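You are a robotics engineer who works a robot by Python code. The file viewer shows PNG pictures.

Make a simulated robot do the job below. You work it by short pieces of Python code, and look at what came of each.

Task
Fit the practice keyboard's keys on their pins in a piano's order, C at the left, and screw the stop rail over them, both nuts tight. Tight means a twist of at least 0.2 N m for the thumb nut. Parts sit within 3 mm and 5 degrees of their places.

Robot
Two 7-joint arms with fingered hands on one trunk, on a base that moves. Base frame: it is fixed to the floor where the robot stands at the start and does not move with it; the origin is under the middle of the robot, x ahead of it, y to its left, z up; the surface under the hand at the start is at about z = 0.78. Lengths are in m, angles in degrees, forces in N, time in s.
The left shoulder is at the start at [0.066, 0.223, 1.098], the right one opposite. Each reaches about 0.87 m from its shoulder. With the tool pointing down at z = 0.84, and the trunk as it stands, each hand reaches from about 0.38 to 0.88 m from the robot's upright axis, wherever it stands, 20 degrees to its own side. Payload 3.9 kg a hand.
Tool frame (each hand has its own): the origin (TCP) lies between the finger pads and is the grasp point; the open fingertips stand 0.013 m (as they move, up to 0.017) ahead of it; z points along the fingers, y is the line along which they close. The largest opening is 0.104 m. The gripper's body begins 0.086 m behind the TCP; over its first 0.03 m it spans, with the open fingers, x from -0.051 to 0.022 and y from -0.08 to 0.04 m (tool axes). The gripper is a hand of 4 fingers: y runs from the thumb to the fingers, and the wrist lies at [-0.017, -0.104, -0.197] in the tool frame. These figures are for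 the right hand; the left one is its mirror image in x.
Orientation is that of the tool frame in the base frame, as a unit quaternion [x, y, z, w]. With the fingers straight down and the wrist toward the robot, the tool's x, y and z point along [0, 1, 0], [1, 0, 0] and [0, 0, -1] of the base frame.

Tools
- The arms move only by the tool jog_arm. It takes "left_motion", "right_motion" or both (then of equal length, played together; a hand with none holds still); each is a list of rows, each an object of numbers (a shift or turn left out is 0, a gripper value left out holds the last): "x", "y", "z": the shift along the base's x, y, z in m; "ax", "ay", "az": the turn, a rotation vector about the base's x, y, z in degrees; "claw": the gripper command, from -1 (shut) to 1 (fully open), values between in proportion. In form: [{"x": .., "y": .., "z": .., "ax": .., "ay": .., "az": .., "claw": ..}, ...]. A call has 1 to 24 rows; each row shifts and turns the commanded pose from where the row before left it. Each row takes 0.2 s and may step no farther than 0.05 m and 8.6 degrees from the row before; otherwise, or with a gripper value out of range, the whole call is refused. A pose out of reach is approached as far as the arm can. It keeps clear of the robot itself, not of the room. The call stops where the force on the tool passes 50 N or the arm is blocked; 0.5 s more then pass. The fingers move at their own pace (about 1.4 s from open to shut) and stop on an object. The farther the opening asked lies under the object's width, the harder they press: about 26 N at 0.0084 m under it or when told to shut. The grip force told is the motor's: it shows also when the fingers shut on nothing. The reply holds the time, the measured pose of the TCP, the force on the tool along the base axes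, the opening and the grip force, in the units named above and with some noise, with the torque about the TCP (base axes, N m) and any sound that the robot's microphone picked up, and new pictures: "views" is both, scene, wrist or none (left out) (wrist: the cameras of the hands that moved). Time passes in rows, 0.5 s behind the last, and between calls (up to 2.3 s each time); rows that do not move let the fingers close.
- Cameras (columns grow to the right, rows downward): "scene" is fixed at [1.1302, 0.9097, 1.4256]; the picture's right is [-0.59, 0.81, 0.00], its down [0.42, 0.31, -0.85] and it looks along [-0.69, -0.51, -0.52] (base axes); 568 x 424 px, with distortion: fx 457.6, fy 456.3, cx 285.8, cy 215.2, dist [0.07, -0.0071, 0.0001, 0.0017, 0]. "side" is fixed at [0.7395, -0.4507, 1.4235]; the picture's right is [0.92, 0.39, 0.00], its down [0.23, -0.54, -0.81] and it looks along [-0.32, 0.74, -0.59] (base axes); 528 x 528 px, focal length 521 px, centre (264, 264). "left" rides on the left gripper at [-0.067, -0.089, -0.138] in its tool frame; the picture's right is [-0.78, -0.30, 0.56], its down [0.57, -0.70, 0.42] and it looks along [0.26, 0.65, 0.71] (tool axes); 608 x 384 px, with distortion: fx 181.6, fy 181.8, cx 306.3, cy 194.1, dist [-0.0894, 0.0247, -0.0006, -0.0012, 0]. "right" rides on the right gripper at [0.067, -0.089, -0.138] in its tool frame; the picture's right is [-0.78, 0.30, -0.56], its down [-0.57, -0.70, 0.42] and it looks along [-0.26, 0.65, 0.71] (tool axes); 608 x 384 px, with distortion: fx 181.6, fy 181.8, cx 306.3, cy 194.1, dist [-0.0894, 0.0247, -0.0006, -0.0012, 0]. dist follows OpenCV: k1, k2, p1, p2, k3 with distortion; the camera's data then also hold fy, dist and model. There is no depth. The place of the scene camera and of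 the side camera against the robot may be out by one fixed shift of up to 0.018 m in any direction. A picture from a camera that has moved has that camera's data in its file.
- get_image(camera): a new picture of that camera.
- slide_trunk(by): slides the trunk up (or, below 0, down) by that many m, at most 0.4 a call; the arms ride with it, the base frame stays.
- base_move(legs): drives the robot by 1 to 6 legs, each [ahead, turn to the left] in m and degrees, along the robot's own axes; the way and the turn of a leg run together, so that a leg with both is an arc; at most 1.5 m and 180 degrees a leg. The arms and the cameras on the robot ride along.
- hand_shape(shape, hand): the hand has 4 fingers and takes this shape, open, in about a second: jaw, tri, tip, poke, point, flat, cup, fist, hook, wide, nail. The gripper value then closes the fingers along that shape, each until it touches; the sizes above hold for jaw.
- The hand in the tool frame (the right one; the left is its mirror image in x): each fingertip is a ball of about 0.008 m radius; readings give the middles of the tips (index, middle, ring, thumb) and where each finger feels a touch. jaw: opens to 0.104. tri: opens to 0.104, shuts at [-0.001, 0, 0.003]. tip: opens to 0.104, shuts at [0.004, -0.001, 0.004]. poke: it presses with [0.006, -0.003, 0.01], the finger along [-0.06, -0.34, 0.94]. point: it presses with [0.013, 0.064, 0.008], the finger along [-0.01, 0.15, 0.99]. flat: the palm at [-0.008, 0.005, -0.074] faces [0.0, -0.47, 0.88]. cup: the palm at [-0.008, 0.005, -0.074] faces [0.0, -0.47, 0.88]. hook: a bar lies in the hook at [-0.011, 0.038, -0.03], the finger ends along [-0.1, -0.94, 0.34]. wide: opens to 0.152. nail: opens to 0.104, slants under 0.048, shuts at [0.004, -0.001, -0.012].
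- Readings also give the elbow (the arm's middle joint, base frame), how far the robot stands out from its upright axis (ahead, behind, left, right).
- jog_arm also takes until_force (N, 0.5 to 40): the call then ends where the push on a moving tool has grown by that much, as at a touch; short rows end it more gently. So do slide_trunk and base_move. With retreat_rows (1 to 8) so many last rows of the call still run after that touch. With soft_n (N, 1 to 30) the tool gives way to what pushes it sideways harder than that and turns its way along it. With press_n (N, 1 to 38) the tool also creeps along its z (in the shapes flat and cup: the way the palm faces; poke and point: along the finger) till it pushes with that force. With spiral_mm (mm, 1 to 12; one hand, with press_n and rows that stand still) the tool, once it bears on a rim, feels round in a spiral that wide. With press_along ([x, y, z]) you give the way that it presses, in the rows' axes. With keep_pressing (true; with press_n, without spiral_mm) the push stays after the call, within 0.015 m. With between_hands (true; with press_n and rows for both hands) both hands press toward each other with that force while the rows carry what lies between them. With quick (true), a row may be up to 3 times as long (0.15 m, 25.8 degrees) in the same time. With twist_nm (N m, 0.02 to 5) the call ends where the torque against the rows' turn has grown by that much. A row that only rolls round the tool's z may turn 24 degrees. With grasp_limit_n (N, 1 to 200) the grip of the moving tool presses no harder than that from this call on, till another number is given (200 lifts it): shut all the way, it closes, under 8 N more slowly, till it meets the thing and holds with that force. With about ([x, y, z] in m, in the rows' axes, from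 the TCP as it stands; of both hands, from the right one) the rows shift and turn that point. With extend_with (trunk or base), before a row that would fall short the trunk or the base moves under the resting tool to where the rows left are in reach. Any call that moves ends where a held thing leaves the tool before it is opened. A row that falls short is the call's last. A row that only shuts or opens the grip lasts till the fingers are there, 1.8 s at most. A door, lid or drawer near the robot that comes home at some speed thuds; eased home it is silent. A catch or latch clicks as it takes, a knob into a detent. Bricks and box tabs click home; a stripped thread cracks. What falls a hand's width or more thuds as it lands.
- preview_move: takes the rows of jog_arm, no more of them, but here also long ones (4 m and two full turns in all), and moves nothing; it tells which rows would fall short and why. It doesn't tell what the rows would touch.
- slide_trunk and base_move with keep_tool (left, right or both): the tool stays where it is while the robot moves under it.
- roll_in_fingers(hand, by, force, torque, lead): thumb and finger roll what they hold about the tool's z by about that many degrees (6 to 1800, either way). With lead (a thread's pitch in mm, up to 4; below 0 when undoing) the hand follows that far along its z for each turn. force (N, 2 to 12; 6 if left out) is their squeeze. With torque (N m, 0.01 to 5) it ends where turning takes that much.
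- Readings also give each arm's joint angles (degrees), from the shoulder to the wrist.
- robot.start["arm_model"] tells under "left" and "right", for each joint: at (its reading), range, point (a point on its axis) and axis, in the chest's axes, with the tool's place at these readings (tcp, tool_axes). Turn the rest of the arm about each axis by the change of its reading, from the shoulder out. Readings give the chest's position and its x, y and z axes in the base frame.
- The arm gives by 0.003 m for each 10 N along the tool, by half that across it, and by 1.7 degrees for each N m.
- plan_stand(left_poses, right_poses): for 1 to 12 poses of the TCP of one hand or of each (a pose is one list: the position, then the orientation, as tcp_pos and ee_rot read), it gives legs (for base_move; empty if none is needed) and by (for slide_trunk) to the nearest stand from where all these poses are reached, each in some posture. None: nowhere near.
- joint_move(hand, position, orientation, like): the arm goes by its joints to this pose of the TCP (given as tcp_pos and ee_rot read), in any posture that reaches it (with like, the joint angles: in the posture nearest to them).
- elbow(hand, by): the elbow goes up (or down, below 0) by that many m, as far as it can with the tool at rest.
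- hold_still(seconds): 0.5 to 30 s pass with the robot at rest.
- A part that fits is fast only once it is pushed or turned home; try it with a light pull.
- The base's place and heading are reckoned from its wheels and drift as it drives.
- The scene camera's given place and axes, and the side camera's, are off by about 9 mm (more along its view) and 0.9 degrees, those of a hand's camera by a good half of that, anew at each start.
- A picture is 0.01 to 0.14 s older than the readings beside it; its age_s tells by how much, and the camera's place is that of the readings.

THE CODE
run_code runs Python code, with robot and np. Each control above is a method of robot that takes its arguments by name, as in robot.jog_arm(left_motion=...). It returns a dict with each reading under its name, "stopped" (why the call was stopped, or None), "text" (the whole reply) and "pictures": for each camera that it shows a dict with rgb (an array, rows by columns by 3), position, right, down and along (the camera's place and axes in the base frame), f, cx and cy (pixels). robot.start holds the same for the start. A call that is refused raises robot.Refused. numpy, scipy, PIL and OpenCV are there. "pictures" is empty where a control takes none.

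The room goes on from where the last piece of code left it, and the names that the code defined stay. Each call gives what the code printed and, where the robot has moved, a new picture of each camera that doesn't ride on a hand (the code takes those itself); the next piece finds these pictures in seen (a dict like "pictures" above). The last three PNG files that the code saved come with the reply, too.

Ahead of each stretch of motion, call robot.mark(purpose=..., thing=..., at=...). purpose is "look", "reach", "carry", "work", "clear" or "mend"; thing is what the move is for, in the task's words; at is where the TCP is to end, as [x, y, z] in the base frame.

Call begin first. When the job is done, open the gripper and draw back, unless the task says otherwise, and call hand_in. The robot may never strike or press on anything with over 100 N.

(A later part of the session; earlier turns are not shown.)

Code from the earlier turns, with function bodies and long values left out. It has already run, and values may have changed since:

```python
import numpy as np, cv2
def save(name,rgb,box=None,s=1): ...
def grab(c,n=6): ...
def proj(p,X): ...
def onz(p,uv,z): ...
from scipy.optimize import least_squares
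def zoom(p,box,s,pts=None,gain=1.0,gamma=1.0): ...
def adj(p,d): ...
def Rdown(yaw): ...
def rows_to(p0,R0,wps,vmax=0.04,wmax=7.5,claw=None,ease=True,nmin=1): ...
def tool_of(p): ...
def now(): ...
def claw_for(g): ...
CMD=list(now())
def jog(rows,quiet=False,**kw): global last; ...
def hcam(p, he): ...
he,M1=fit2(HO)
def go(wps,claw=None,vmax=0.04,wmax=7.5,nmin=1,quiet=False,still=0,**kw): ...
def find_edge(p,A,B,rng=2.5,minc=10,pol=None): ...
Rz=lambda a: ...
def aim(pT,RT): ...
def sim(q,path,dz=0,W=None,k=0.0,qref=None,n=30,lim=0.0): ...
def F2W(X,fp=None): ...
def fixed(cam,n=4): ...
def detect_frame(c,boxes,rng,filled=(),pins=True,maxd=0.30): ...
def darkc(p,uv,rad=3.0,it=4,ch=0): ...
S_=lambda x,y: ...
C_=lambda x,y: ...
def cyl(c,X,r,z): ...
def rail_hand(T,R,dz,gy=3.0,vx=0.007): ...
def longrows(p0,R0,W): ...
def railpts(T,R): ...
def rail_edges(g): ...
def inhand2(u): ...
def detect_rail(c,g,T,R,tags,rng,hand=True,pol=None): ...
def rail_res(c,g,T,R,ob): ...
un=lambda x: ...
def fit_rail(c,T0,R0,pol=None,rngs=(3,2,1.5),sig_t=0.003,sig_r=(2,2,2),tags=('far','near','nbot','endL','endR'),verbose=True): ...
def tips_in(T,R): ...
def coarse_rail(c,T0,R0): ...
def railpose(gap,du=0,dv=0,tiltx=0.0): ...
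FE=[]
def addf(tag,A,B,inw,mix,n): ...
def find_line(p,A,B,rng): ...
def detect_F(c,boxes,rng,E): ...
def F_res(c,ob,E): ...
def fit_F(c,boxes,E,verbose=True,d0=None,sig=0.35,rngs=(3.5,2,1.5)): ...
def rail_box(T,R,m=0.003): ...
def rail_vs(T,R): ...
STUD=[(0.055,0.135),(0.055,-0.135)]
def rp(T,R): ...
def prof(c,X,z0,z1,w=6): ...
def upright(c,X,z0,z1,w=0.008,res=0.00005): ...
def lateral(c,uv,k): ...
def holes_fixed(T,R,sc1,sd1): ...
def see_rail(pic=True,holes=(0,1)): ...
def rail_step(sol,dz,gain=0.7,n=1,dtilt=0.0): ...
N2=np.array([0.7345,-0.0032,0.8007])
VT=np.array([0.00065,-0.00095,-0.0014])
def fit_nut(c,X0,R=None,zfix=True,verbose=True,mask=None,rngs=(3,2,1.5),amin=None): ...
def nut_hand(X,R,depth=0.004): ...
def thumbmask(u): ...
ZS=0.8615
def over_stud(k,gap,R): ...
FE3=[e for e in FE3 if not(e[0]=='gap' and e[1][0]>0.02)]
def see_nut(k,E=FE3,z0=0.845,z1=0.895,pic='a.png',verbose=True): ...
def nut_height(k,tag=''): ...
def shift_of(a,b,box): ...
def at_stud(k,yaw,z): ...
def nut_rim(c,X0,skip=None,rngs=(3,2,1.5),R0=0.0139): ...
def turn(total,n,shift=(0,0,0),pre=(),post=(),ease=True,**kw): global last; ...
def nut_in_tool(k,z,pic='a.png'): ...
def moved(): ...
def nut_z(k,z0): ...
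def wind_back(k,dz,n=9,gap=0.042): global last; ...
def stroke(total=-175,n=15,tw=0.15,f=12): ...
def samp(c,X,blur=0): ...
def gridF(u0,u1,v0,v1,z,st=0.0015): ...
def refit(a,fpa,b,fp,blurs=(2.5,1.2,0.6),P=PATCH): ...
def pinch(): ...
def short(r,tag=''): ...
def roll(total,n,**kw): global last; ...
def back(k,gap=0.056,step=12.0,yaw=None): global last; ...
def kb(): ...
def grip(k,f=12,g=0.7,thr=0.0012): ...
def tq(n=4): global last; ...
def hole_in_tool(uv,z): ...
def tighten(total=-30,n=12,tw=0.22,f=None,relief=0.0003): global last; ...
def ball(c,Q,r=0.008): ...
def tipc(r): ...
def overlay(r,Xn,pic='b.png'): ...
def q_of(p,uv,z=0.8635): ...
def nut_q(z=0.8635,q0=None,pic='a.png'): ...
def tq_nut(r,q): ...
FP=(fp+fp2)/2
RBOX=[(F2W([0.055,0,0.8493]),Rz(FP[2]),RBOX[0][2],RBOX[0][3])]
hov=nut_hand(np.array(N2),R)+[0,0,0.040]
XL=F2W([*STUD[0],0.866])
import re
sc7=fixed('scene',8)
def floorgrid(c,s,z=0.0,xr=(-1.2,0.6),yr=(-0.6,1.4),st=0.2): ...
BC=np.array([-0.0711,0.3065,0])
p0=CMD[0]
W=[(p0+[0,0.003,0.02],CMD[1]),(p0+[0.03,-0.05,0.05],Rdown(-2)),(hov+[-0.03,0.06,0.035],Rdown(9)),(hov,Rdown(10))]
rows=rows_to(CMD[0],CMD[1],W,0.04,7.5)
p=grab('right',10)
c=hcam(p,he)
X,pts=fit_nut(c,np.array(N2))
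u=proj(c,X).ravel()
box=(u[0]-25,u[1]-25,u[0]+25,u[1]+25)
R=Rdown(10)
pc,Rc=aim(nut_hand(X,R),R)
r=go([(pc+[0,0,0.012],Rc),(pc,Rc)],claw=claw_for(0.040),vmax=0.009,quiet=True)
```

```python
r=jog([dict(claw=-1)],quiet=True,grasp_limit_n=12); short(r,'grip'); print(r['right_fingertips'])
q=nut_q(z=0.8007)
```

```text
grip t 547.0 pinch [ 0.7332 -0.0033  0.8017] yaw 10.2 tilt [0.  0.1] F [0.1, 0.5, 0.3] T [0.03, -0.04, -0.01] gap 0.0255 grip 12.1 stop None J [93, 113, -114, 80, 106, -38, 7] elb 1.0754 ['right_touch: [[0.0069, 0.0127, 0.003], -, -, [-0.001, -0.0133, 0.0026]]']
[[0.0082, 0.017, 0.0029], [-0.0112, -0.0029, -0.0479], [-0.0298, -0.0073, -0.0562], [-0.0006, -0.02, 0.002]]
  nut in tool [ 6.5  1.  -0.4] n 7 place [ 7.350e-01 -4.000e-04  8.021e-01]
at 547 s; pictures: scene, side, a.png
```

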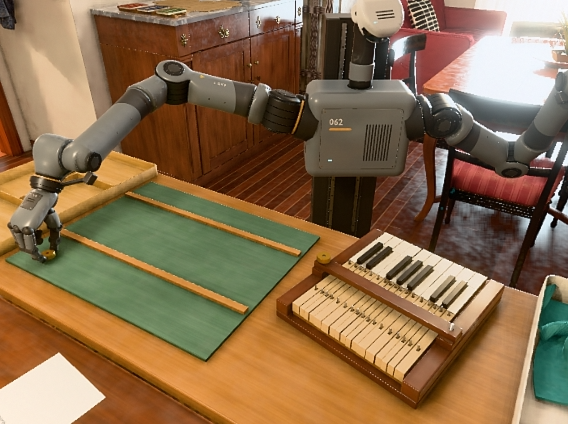

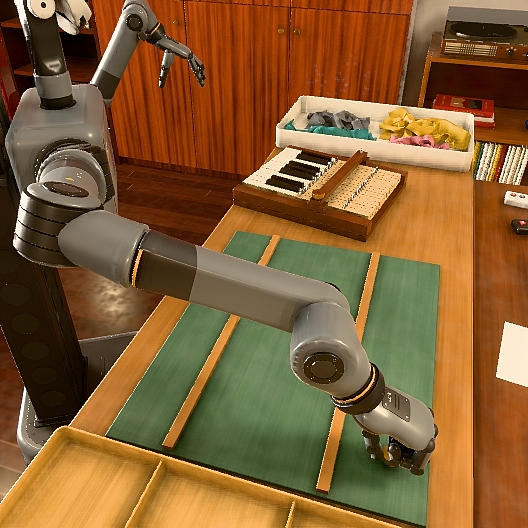

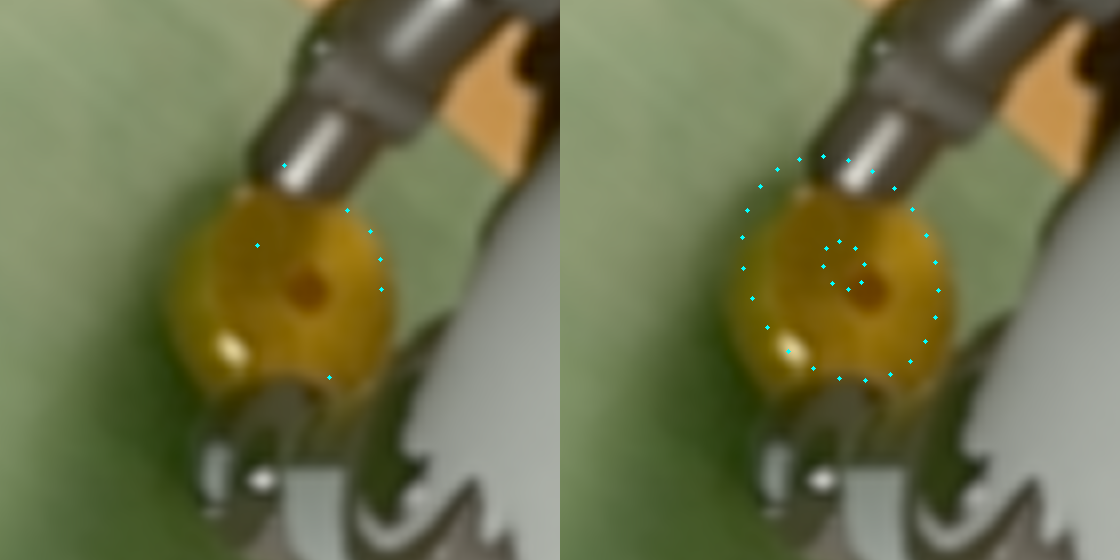

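```python
p=grab('right',10); c=hcam(p,he); uh=darkc(c,np.array([303.1,226.0]),3.5); print(uh); qh=q_of(p,uh,0.8007); print(qh)
NS=qh/1000-VT; UH0=uh.copy(); HG=p
robot.mark(purpose='carry',thing='second thumb nut',at=[float(x) for x in F2W([*STUD[0],0.872])])
D=48.0; BC=np.array([-0.0711,0.3065,0]); XA=F2W([*STUD[0],0.915]); Xr=BC+Rz(np.radians(-D))@(XA-BC); print(Xr)
CMD[:]=list(now()); p0=CMD[0]
W=[(p0+[0,0,0.025],CMD[1]),(p0+[-0.02,0.06,0.09],Rdown(20)),(Xr,Rdown(88-D))]
rows=rows_to(CMD[0],CMD[1],W,0.03,7.5); rows.insert(0,dict(z=0.004)); rows[-3]['z']-=0.004
print(len(rows),robot.preview_move(right_motion=rows)['text'][:100])
r=jog(rows,quiet=True); short(r,'lifted')
p=grab('right',10); c=hcam(p,he); print('hole px',darkc(c,uh,3.5))
save('a.png',np.hstack([zoom(HG,(265,190,335,260),8,gamma=0.7),zoom(p,(265,190,335,260),8,gamma=0.7)]))
```

```text
[302.39719322 225.85395215]
[ 3.59529336 -0.28534205 -0.38283476]
[0.67560949 0.22568728 0.915     ]
12 every row is in reach
right fingertips at the last pose, as now bent (base frame): [[0.685, 0.242, 0
lifted t 549.9 pinch [0.6726 0.2268 0.9151] yaw 40.2 tilt [ 0.1 -0.1] F [-0.2, 0.4, 0.6] T [-0.02, 0.0, 0.02] gap 0.0223 grip 11.4 stop None J [102, 110, -98, 100, 104, -55, 5] elb 1.0853 ['right_touch: [[0.0075, 0.0123, 0.004], -, -, [-0.0001, -0.0138, 0.0024]]']
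hole px [302.93345783 225.63893529]
at 550 s; pictures: scene, side, a.png
```

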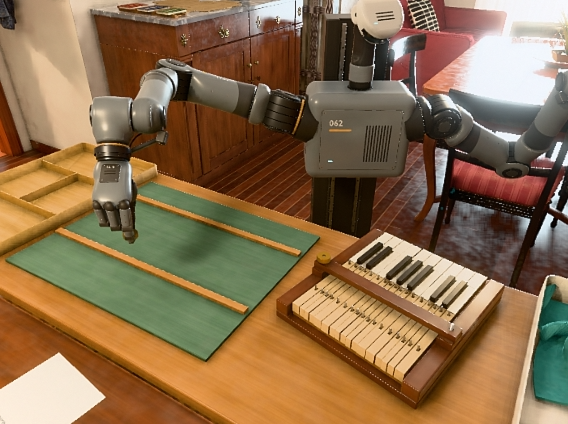

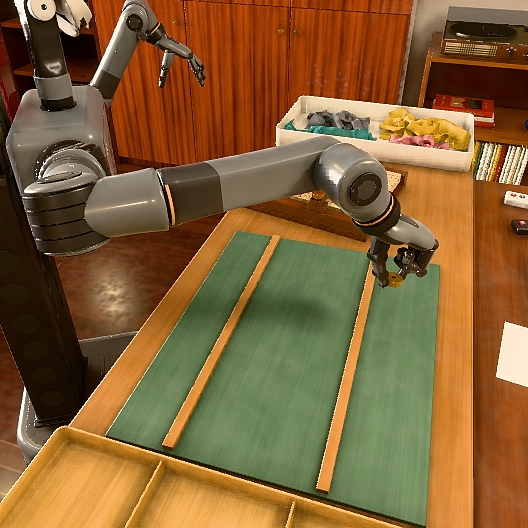

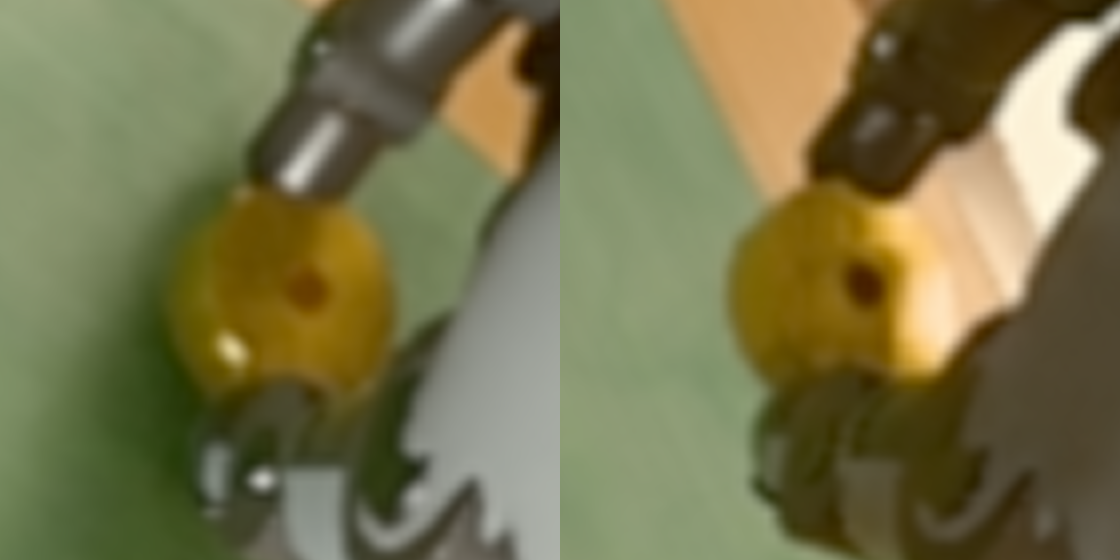

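```python
r=robot.base_move(legs=[[0.0,48.0]]); last=r; CMD[:]=list(now()); short(r,'turned')
print([l for l in r['text'].split('\n') if not l.startswith(('left_','right_'))]); print(r['left_tcp_pos'],r['left_ft_force']); kb()
p=grab('right',10); c=hcam(p,he); sc8=fixed('scene',8); sd8=fixed('side',8)
pts=np.vstack([proj(c,F2W((e[1]+e[2])/2)) for e in FE+FE3]+[cyl(c,F2W([*STUD[0],ZS]),0.003,ZS)[::3]])
save('a.png',zoom(c,(150,60,450,380),4,pts,gamma=0.7))
```

```text
turned t 552.6 pinch [0.4821 0.8134 0.9154] yaw 88.8 tilt [0.1 0.1] F [0.3, 0.4, -1.2] T [0.01, 0.01, 0.02] gap 0.0223 grip 12.1 stop None J [102, 111, -98, 101, 104, -55, 5] elb 1.0876 ['right_touch: [[0.007, 0.0131, 0.0048], -, -, [0.0012, -0.013, 0.0021]]']
['clock: 552.6', 'trunk travel left (down, up): [-0.43, 0.51]', 'robot x, y, heading: [-0.072, 0.3102, 84.8]', 'stands out: [0.6, 0.235, 0.556, 0.574]', 'chest position: [-0.0722, 0.3094, 0.977]', 'chest axes: [[0.0931, 0.9957, 0.0], [-0.9957, 0.0931, 0.0002], [0.0002, 0.0, 1.0]]', 'stops so far: 1']
[-0.5396, 0.6926, 0.9287] [-0.7, -0.1, -0.3]
  keyboard moved [ 0.02 -0.02] mm -0.06 deg; fit 44.0
at 553 s; pictures: scene, side, a.png
```

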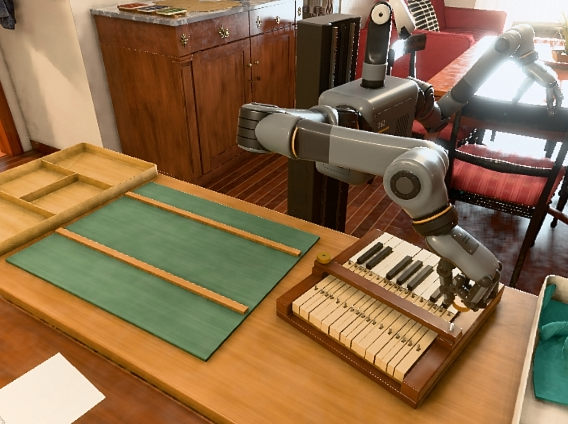

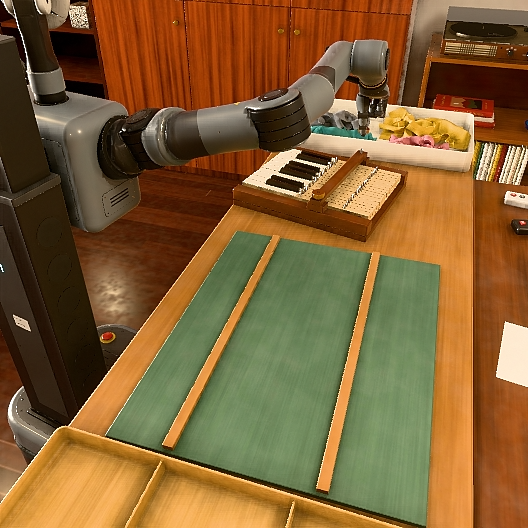

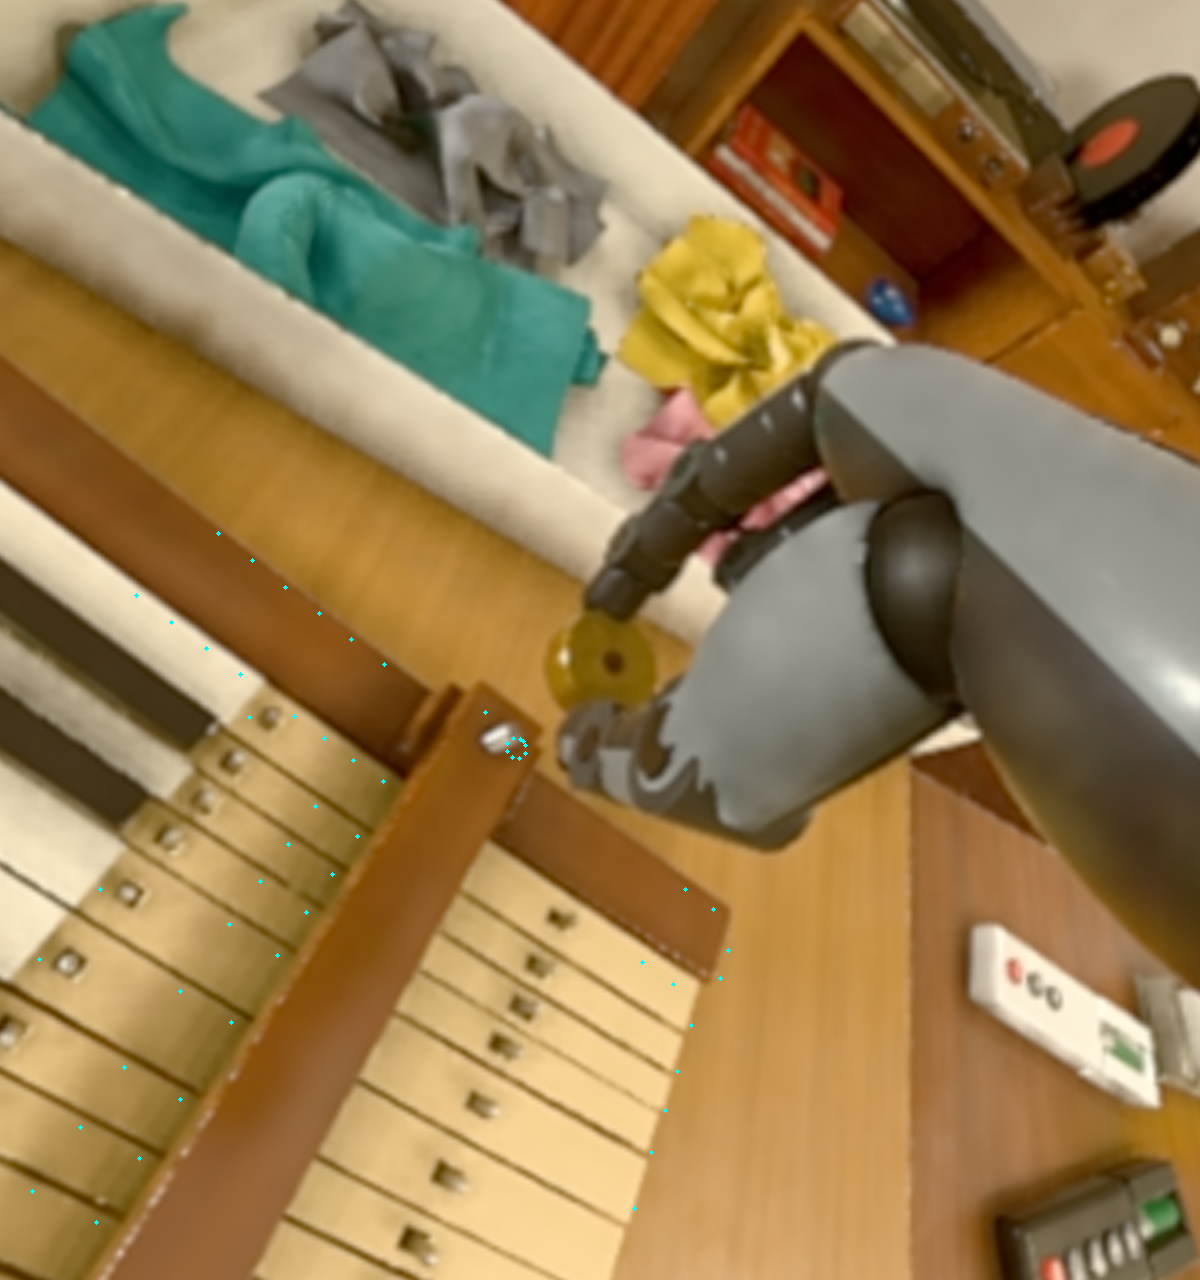

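```python
FPW=FP.copy()   # keyboard in the old frame (that of the fixed cameras)
EL=[e for e in FE+FE3 if (e[1][1]+e[2][1])/2>-0.06]
best=[]
for dx in np.arange(-0.010,0.0051,0.0025):
    for dy in np.arange(-0.005,0.0101,0.0025):
        FP=FPW+[dx,dy,0]; RB=[(F2W([0.055,0,0.8493]),Rz(FP[2]),RBOX[0][2],RBOX[0][3])]
        ob=detect_F(c,RB,2.0,EL); r_=F_res(c,ob,EL) if ob else np.array([])
        best.append((int((np.abs(r_)<1.0).sum()),len(ob),round(dx,4),round(dy,4)))
best.sort(reverse=True); print(best[:5])
FP=FPW+[best[0][2],best[0][3],0]
for rng in (3,2,1.5,1.5):
    RBOX=[(F2W([0.055,0,0.8493]),Rz(FP[2]),RBOX[0][2],RBOX[0][3])]; ob=detect_F(c,RBOX,rng,EL); f0=FP.copy()
    def rs(x):
        global FP
        FP=f0+x[:3]; d=np.r_[0,0,x[3],x[4],x[5],0]; return np.r_[F_res(adj(c,d),ob,EL)/0.35,x[3]/0.001,x[4:]/0.002]
    S=least_squares(rs,np.zeros(6),x_scale=0.001,loss='cauchy'); FP=f0+S.x[:3]
print(len(ob),((FP-FPW)[:2]*1000).round(2),np.degrees(FP[2]-FPW[2]).round(2),'dz',S.x[3]*1000,np.degrees(S.x[4:]).round(2),'stud',F2W([*STUD[0],ZS]).round(4))
RBOX=[(F2W([0.055,0,0.8493]),Rz(FP[2]),RBOX[0][2],RBOX[0][3])]
d,fo=fit_F(c,RBOX,EL); c2=adj(c,d)
pts=np.vstack([proj(c2,F2W((e[1]+e[2])/2)) for e in EL]+[cyl(c2,F2W([*STUD[0],ZS]),0.003,ZS)[::3],cyl(c2,F2W([*STUD[0],ZS]),0.003,0.8495)[::3]])
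save('a.png',zoom(c2,(150,160,350,360),6,pts,gamma=0.7))
u=proj(c2,F2W([*STUD[0],ZS])).ravel()
save('b.png',zoom(c2,(u[0]-20,u[1]-20,u[0]+20,u[1]+20),20,pts,gamma=0.9))
```

```text
[(49, 58, np.float64(-0.0025), np.float64(0.0025)), (39, 52, np.float64(0.0), np.float64(0.0025)), (38, 49, np.float64(-0.005), np.float64(0.0025)), (32, 46, np.float64(0.0025), np.float64(0.0025)), (32, 44, np.float64(0.005), np.float64(0.0025))]
19 [-0.23  5.82] 1.33 dz -1.4628767944343957 [ 0.01 -0.01] stud [0.4854 0.8148 0.8615]
  frame n 59 corr [ 0.16  0.68 -2.25] [ 0.72 -0.11  0.42] sd [0.61 1.08 0.29] [0.26 0.12 0.08] {'oL': (12, -0.07), 'cB': (2, 0.41), 'kL': (13, 0.33), 'rear': (5, 0.0), 'plate': (6, 0.03), 'gap': (18, -0.04), 'kF': (3, -0.04)}
at 553 s; pictures: a.png, b.png
```

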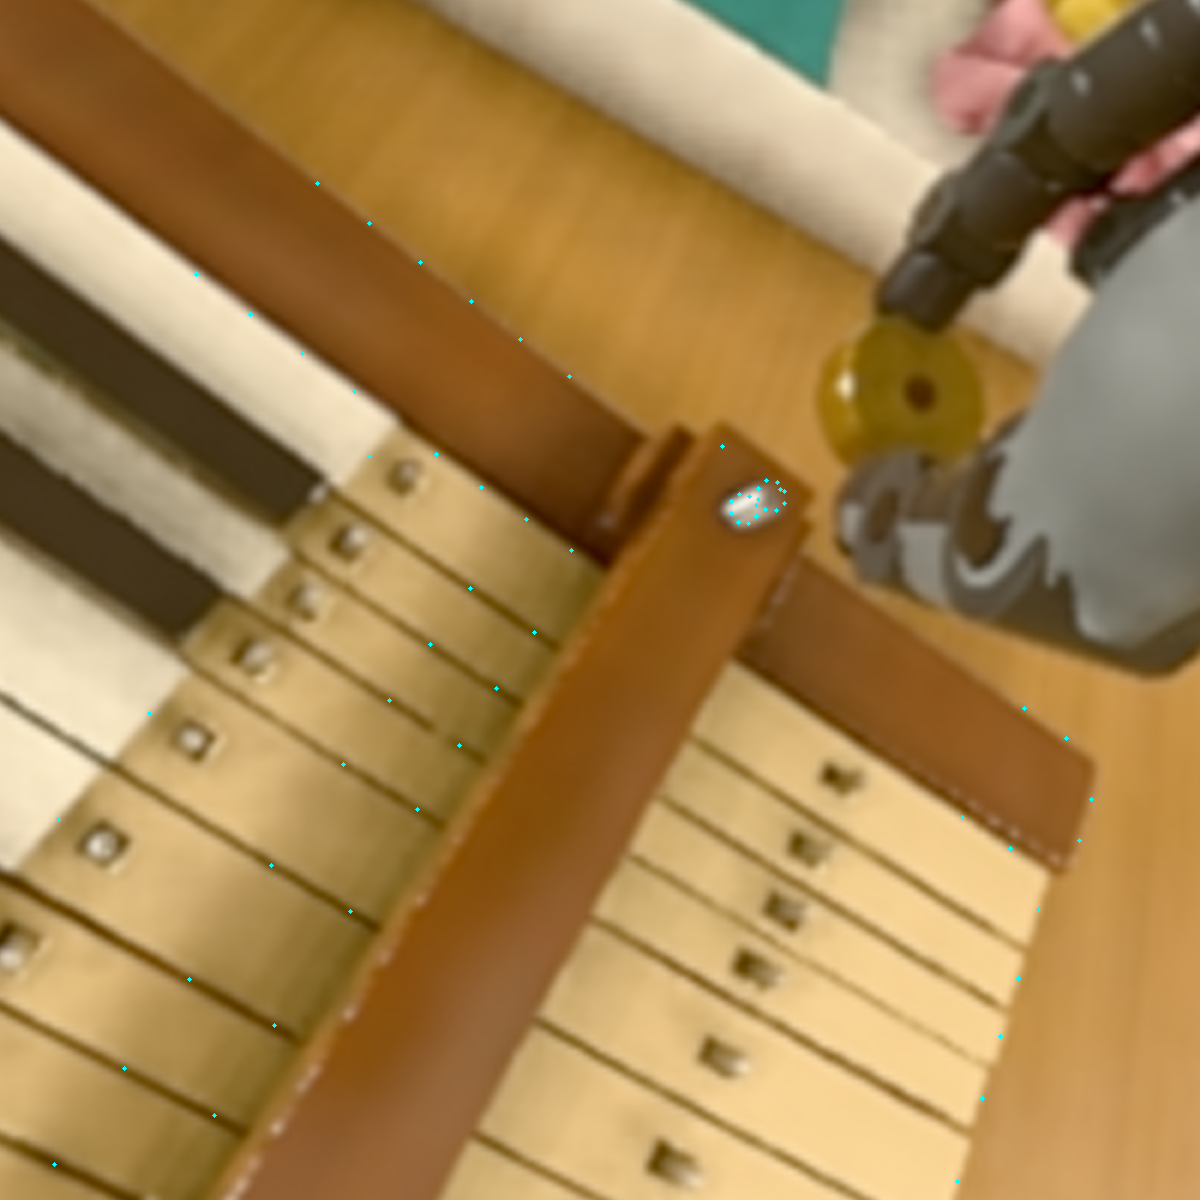

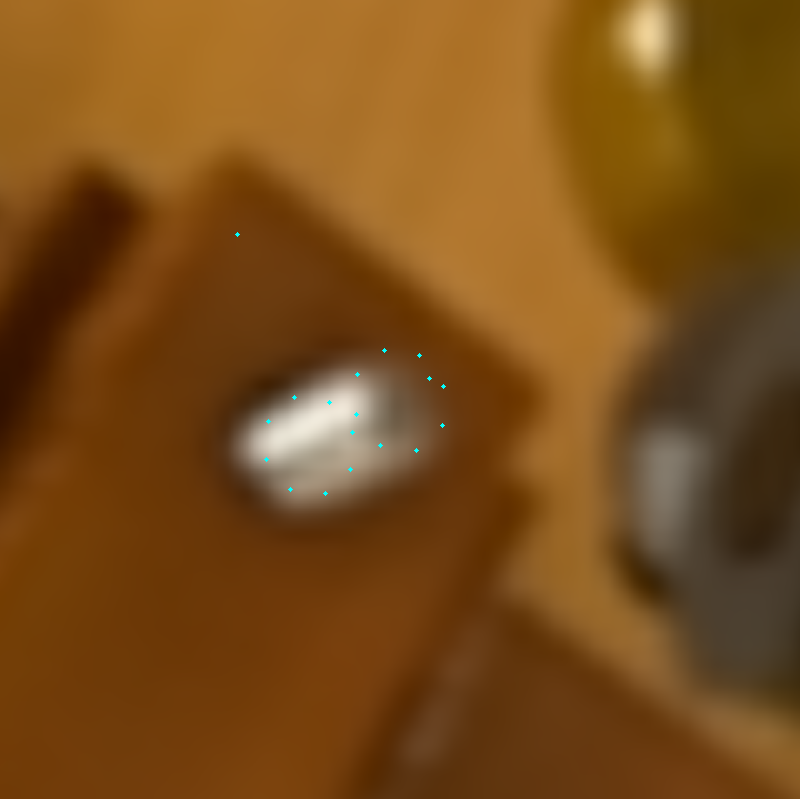

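```python
def setFP(f):
    global FP,RBOX
    FP=np.array(f,float); RBOX=[(F2W([0.055,0,0.8493]),Rz(FP[2]),RBOX[0][2],RBOX[0][3])]
p=grab('right',24); c=hcam(p,he)
setFP(FPW+[-0.0025,0.0025,0])
for it in range(4):
    d,fo=fit_F(c,RBOX,EL,rngs=(2.5,2,1.5))
    # fold the level part of the correction into the keyboard's pose
    Rd=Rz(d[5]); o=np.r_[FP[:2],0]; o2=c['position']+Rd.T@(o-c['position']-np.r_[d[:2],0]); setFP([o2[0],o2[1],FP[2]-d[5]])
    print(((FP-FPW)[:2]*1000).round(2),np.degrees(FP[2]-FPW[2]).round(2),F2W([*STUD[0],ZS]).round(4))
d,fo=fit_F(c,RBOX,EL,rngs=(2,1.5)); c2=adj(c,d)
pts=np.vstack([proj(c2,F2W((e[1]+e[2])/2)) for e in EL]+[cyl(c2,F2W([*STUD[0],ZS]),0.003,ZS)[::3],cyl(c2,F2W([*STUD[0],ZS]),0.003,0.8495)[::3]])
u=proj(c2,F2W([*STUD[0],ZS])).ravel()
save('b.png',zoom(c2,(u[0]-20,u[1]-20,u[0]+20,u[1]+20),20,pts,gamma=0.9))
# fixed cameras in the robot's present frame
def to_new(cam):
    q=dict(cam); Rr=Rz(FP[2]-FPW[2]); q['position']=Rr@(cam['position']-np.r_[FPW[:2],0])+np.r_[FP[:2],0]
    for k in ('right','down','along'): q[k]=Rr@cam[k]
    return q
sc8=to_new(fixed('scene',16)); sd8=to_new(fixed('side',16))
t,Rt=tool_of(p); Xh=t+Rt@NS; print('nut top by the hand',Xh.round(4))
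ims=[]
for cc in (sc8,sd8):
    uu=proj(cc,F2W([*STUD[0],0.888])).ravel(); pts=np.vstack([cyl(cc,Xh,0.014,Xh[2]),cyl(cc,Xh,0.014,Xh[2]-0.01)[::2],cyl(cc,F2W([*STUD[0],ZS]),0.003,ZS)[::3]])
    ims.append(zoom(cc,(uu[0]-25,uu[1]-30,uu[0]+25,uu[1]+30),14,pts,gamma=0.7)[:835,:695])
save('a.png',np.hstack(ims))
```

```text
frame n 59 corr [-0.95 -2.25 -2.15] [ 0.6  -0.08 -0.9 ] sd [0.59 1.17 0.3 ] [0.28 0.12 0.09] {'oL': (12, -0.1), 'cB': (2, 0.47), 'kL': (13, 0.34), 'rear': (5, 0.03), 'plate': (6, -0.0), 'gap': (18, -0.02), 'kF': (3, -0.01)}
[-0.88  4.69] 0.9 [0.4857 0.8131 0.8615]
  frame n 59 corr [-0.09 -0.27 -2.21] [ 0.67 -0.09 -0.  ] sd [0.59 1.07 0.28] [0.25 0.12 0.08] {'oL': (12, -0.08), 'cB': (2, 0.44), 'kL': (13, 0.34), 'rear': (5, 0.01), 'plate': (6, 0.01), 'gap': (18, -0.03), 'kF': (3, -0.02)}
[-0.78  4.96] 0.91 [0.4858 0.8134 0.8615]
  frame n 59 corr [-0.01 -0.05 -2.22] [ 0.68 -0.1  -0.  ] sd [0.59 1.06 0.28] [0.25 0.12 0.08] {'oL': (12, -0.08), 'cB': (2, 0.43), 'kL': (13, 0.33), 'rear': (5, 0.01), 'plate': (6, 0.02), 'gap': (18, -0.03), 'kF': (3, -0.03)}
[-0.77  5.01] 0.91 [0.4858 0.8135 0.8615]
  frame n 59 corr [-0.01 -0.01 -2.22] [ 0.68 -0.1   0.  ] sd [0.6  1.06 0.28] [0.25 0.12 0.08] {'oL': (12, -0.08), 'cB': (2, 0.43), 'kL': (13, 0.34), 'rear': (5, 0.01), 'plate': (6, 0.02), 'gap': (18, -0.03), 'kF': (3, -0.03)}
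[-0.76  5.02] 0.91 [0.4858 0.8135 0.8615]
  frame n 59 corr [ 0.    0.12 -2.16] [ 0.65 -0.1   0.  ] sd [0.6  1.07 0.29] [0.26 0.12 0.08] {'oL': (12, -0.08), 'cB': (2, 0.43), 'kL': (13, 0.33), 'rear': (5, 0.01), 'plate': (6, 0.02), 'gap': (18, -0.03), 'kF': (3, -0.05)}
nut top by the hand [0.4832 0.8152 0.9144]
at 553 s; pictures: b.png, a.png
```

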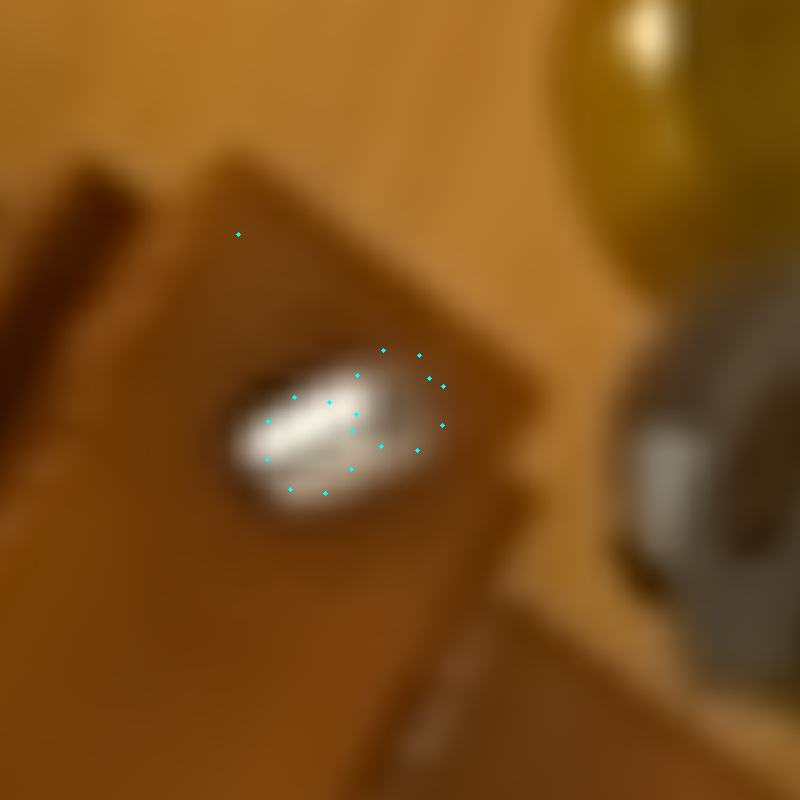

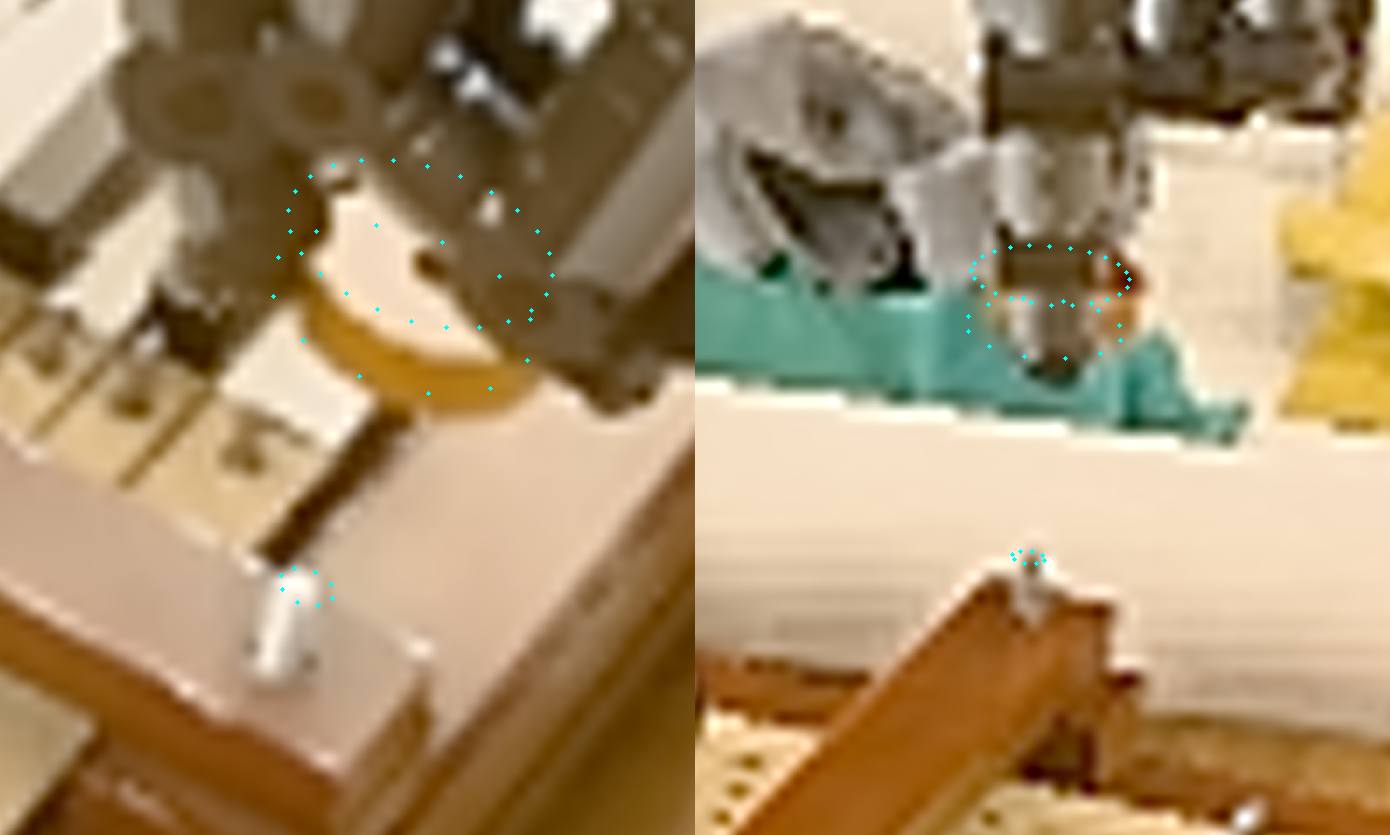

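```python
FPN=FP.copy(); fixed_old=fixed
def fixed(cam,n=4):
    q=fixed_old(cam,n); Rr=Rz(FPN[2]-FPW[2]); q['position']=Rr@(q['position']-np.r_[FPW[:2],0])+np.r_[FPN[:2],0]
    for k in ('right','down','along'): q[k]=Rr@q[k]
    return q
S1=dict(sc=fixed('scene',12),fp=FP.copy())
e=see_nut(0,EL,z0=0.845,z1=0.925,pic='b.png')
d=-(Rz(FP[2])@np.r_[e[:2],0])/1000; d[2]=-(e[2]-10)/1000; print(d)
CMD[:]=list(now())
r=go([(CMD[0]+d*[1,1,0.6],CMD[1]),(CMD[0]+d,CMD[1])],vmax=0.008,quiet=True); short(r,'hover')
e=see_nut(0,EL)
```

```text
frame n 59 corr [ 0.   -0.02 -2.22] [ 0.69 -0.1  -0.  ] sd [0.59 1.06 0.29] [0.25 0.12 0.08] {'oL': (12, -0.07), 'cB': (2, 0.42), 'kL': (13, 0.34), 'rear': (5, 0.01), 'plate': (6, 0.02), 'gap': (18, -0.03), 'kF': (3, -0.03)}
  by the grip: nut-stud (u,v,gap) [-2.75  3.09 37.3 ] | hole seen [ 0.96 -0.33] px; lateral -3.76 [ 0.85 -0.52] z 0.9163
[ 0.0024003  -0.0033752  -0.02729644]
hover t 553.9 pinch [0.485  0.8104 0.8878] yaw 88.7 tilt [0.2 0.1] F [-0.9, 0.5, -1.2] T [0.0, -0.01, 0.0] gap 0.0223 grip 11.9 stop None J [100, 112, -99, 102, 104, -51, 5] elb 1.0854 ['right_touch: [[0.0071, 0.0132, 0.0034], -, -, [0.0015, -0.0134, 0.0016]]']
  frame n 57 corr [-0.16 -0.24 -1.61] [ 0.51 -0.13  0.09] sd [0.49 0.9  0.31] [0.25 0.1  0.08] {'oL': (12, -0.09), 'cB': (2, 0.52), 'kL': (13, 0.31), 'rear': (5, 0.15), 'plate': (6, 0.05), 'gap': (16, -0.0), 'kF': (3, -0.05)}
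  by the grip: nut-stud (u,v,gap) [ 0.34 -0.09 10.13] | hole seen [ 0.97 -0.29] px; lateral 0.53 [ 0.87 -0.49] z 0.8878
at 554 s; pictures: scene, side, b.png, a.png
```

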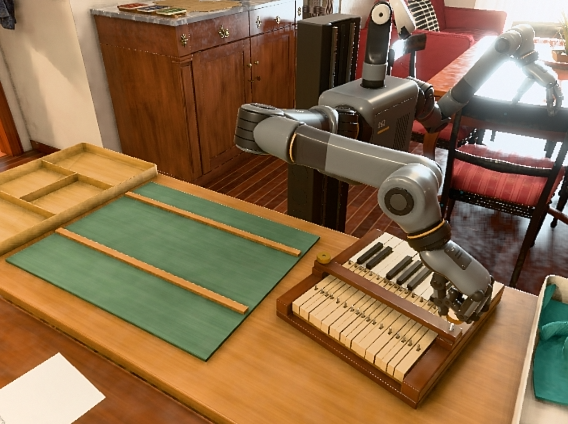

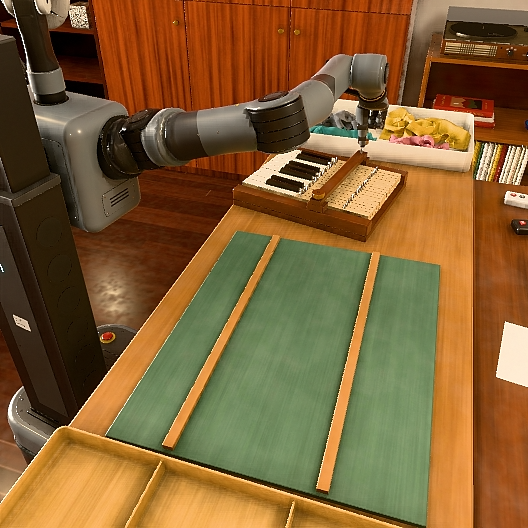

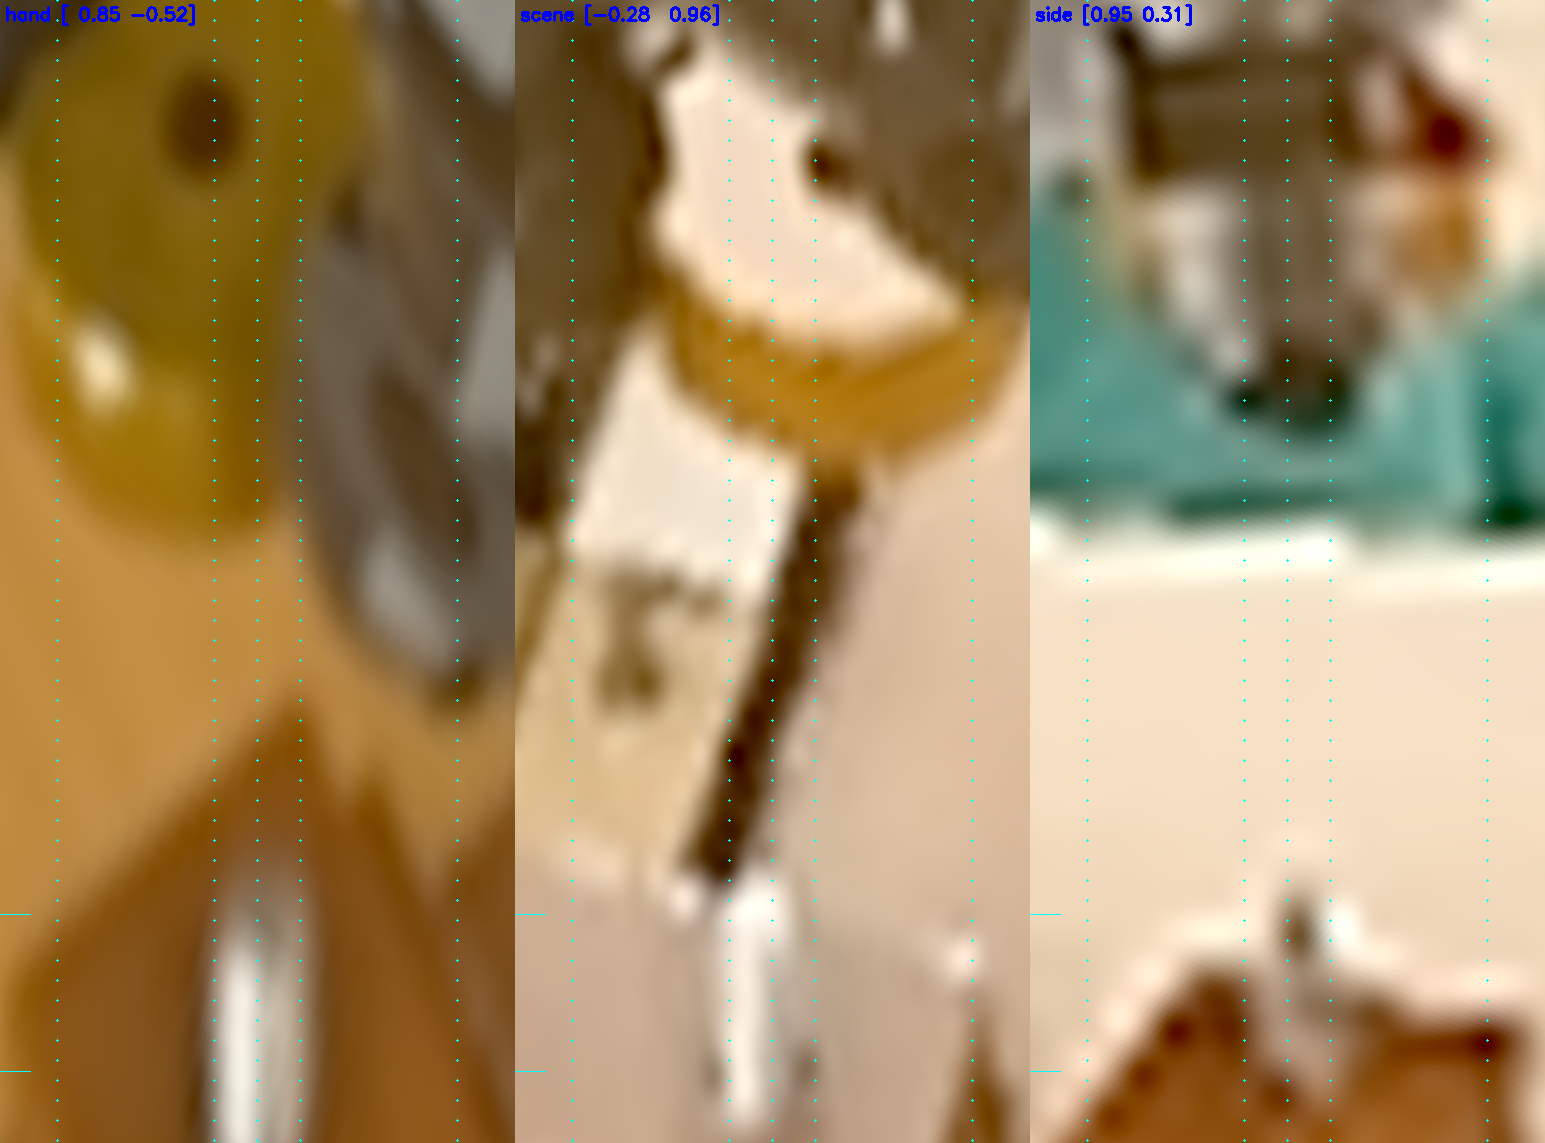

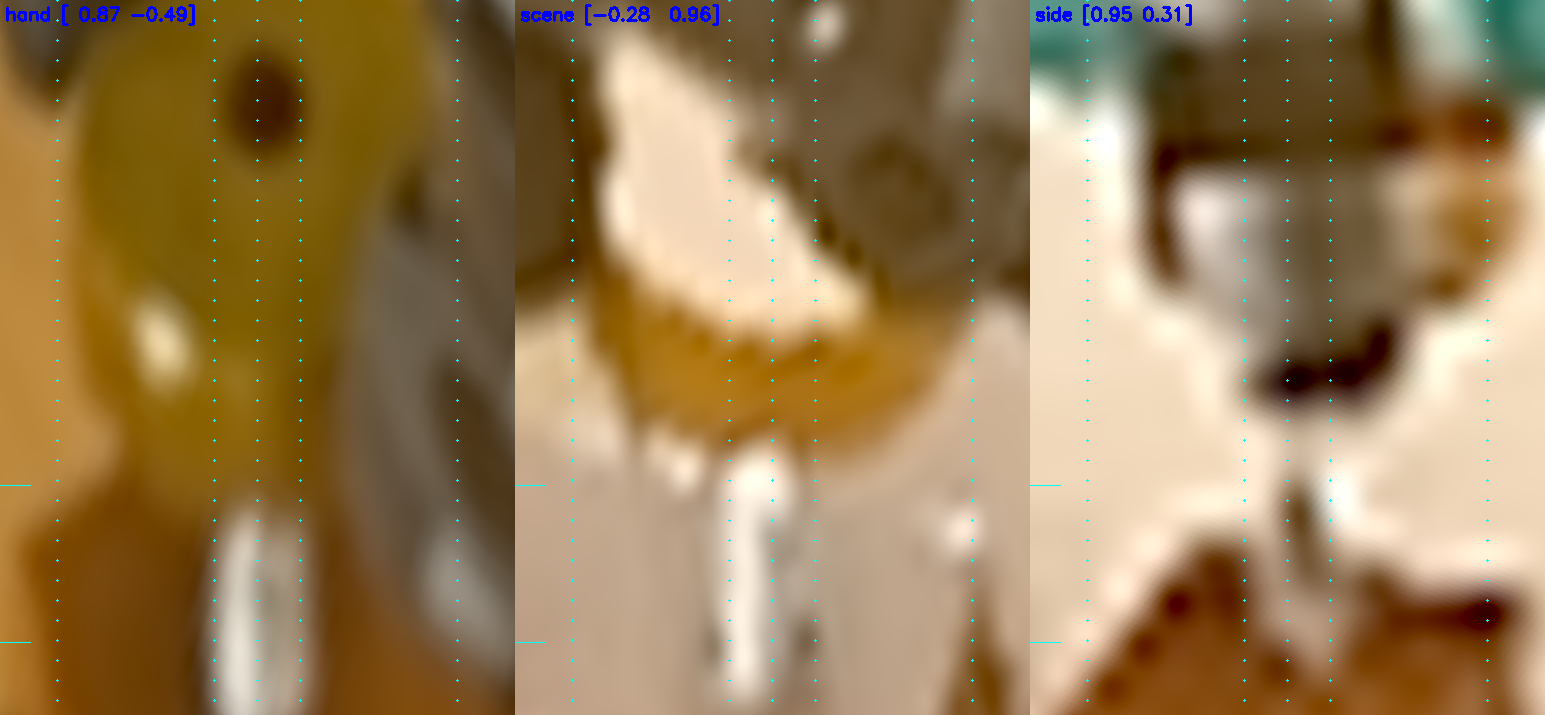

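```python
def scene_nut(k,z,pic='b.png',n=32):
    a=fixed('scene',n); Xs=F2W([*STUD[k],ZS]); X0=np.r_[Xs[:2],z]; X=X0.copy()
    v=Xs[:2]-a['position'][:2]; v/=np.linalg.norm(v); nn=np.array([v[1],-v[0],0]); vv=np.r_[v,0]
    for rng in (2.5,1.5,1.2):
        ob=[]
        for ang in np.radians(np.arange(-78,79,6.5)):
            n_=-vv*np.cos(ang)+nn*np.sin(ang); t_=vv*np.sin(ang)+nn*np.cos(ang)
            for dz,sg,lo,hi in ((-0.0003,1,-70,28),(-0.0097,-1,-62,78)):
                if not lo<np.degrees(ang)<hi or (sg<0 and -38<np.degrees(ang)<12): continue
                o=n_*0.0139+[0,0,dz]; Q=X+o
                e=find_edge(a,Q-t_*0.0015,Q+t_*0.0015,rng,15,(Q-sg*n_*0.003,(-0.3,0.2,1.0)))
                if e is not None: ob.append((o,e[0],e[1],sg))
        S=least_squares(lambda x:np.array([(proj(a,X0+nn*x[0]+[0,0,x[1]+(x[2] if sg<0 else 0)]+o)-u)@m/0.15 for o,u,m,sg in ob]+[x[2]/0.001]),[0,0,0],x_scale=0.001,loss='soft_l1'); X=X0+nn*S.x[0]+[0,0,S.x[1]]
    sdv=np.sqrt(np.diag(np.linalg.inv(S.jac.T@S.jac)))
    print('  scene: nut lateral %.2f +- %.2f mm, z %.4f, extra %.1f, n %d'%(S.x[0]*1000,sdv[0]*1000,X[2],S.x[2]*1000,len(ob)),(S.fun*0.15).round(1))
    u=proj(a,X-[0,0,0.012]).ravel(); save(pic,zoom(a,(u[0]-14,u[1]-16,u[0]+14,u[1]+18),28,[o[1] for o in ob],gamma=0.9))
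    # profile across the stud
    s=np.arange(-0.007,0.00701,0.0005)
    for zz in (0.860,0.856,0.852):
        Q=np.r_[Xs[:2],zz]+s[:,None]*nn; print('   z',zz,np.round(samp(a,Q)).astype(int))
    return S.x[0]*1000
l=scene_nut(0,0.886)
```

```text
scene: nut lateral 0.30 +- 0.20 mm, z 0.8846, extra -0.1, n 29 [ 0.6  0.4  0.1  0.3 -0.2  0.3 -0.5  0.2 -0.1  0.2  0.1  0.  -0.1 -0.1
 -0.2 -0.2 -0.1 -0.  -0.2 -0.2 -0.2 -0.2 -0.1  0.1  0.1  0.2  0.3  0.3
  0.2 -0. ]
   z 0.86 [137 139 134 126 119 122 140 169 199 223 234 234 229 224 218 206 182 153
 131 124 128 137 143 145 146 146 145 145 144]
   z 0.856 [135 135 133 130 131 138 153 173 199 222 232 220 191 156 130 118 118 125
 132 137 136 134 133 133 133 134 134 136 138]
   z 0.852 [133 132 129 125 121 123 139 170 207 233 235 216 187 161 142 131 125 117
 109 107 112 123 130 130 127 125 128 132 135]
at 554 s; pictures: b.png
```

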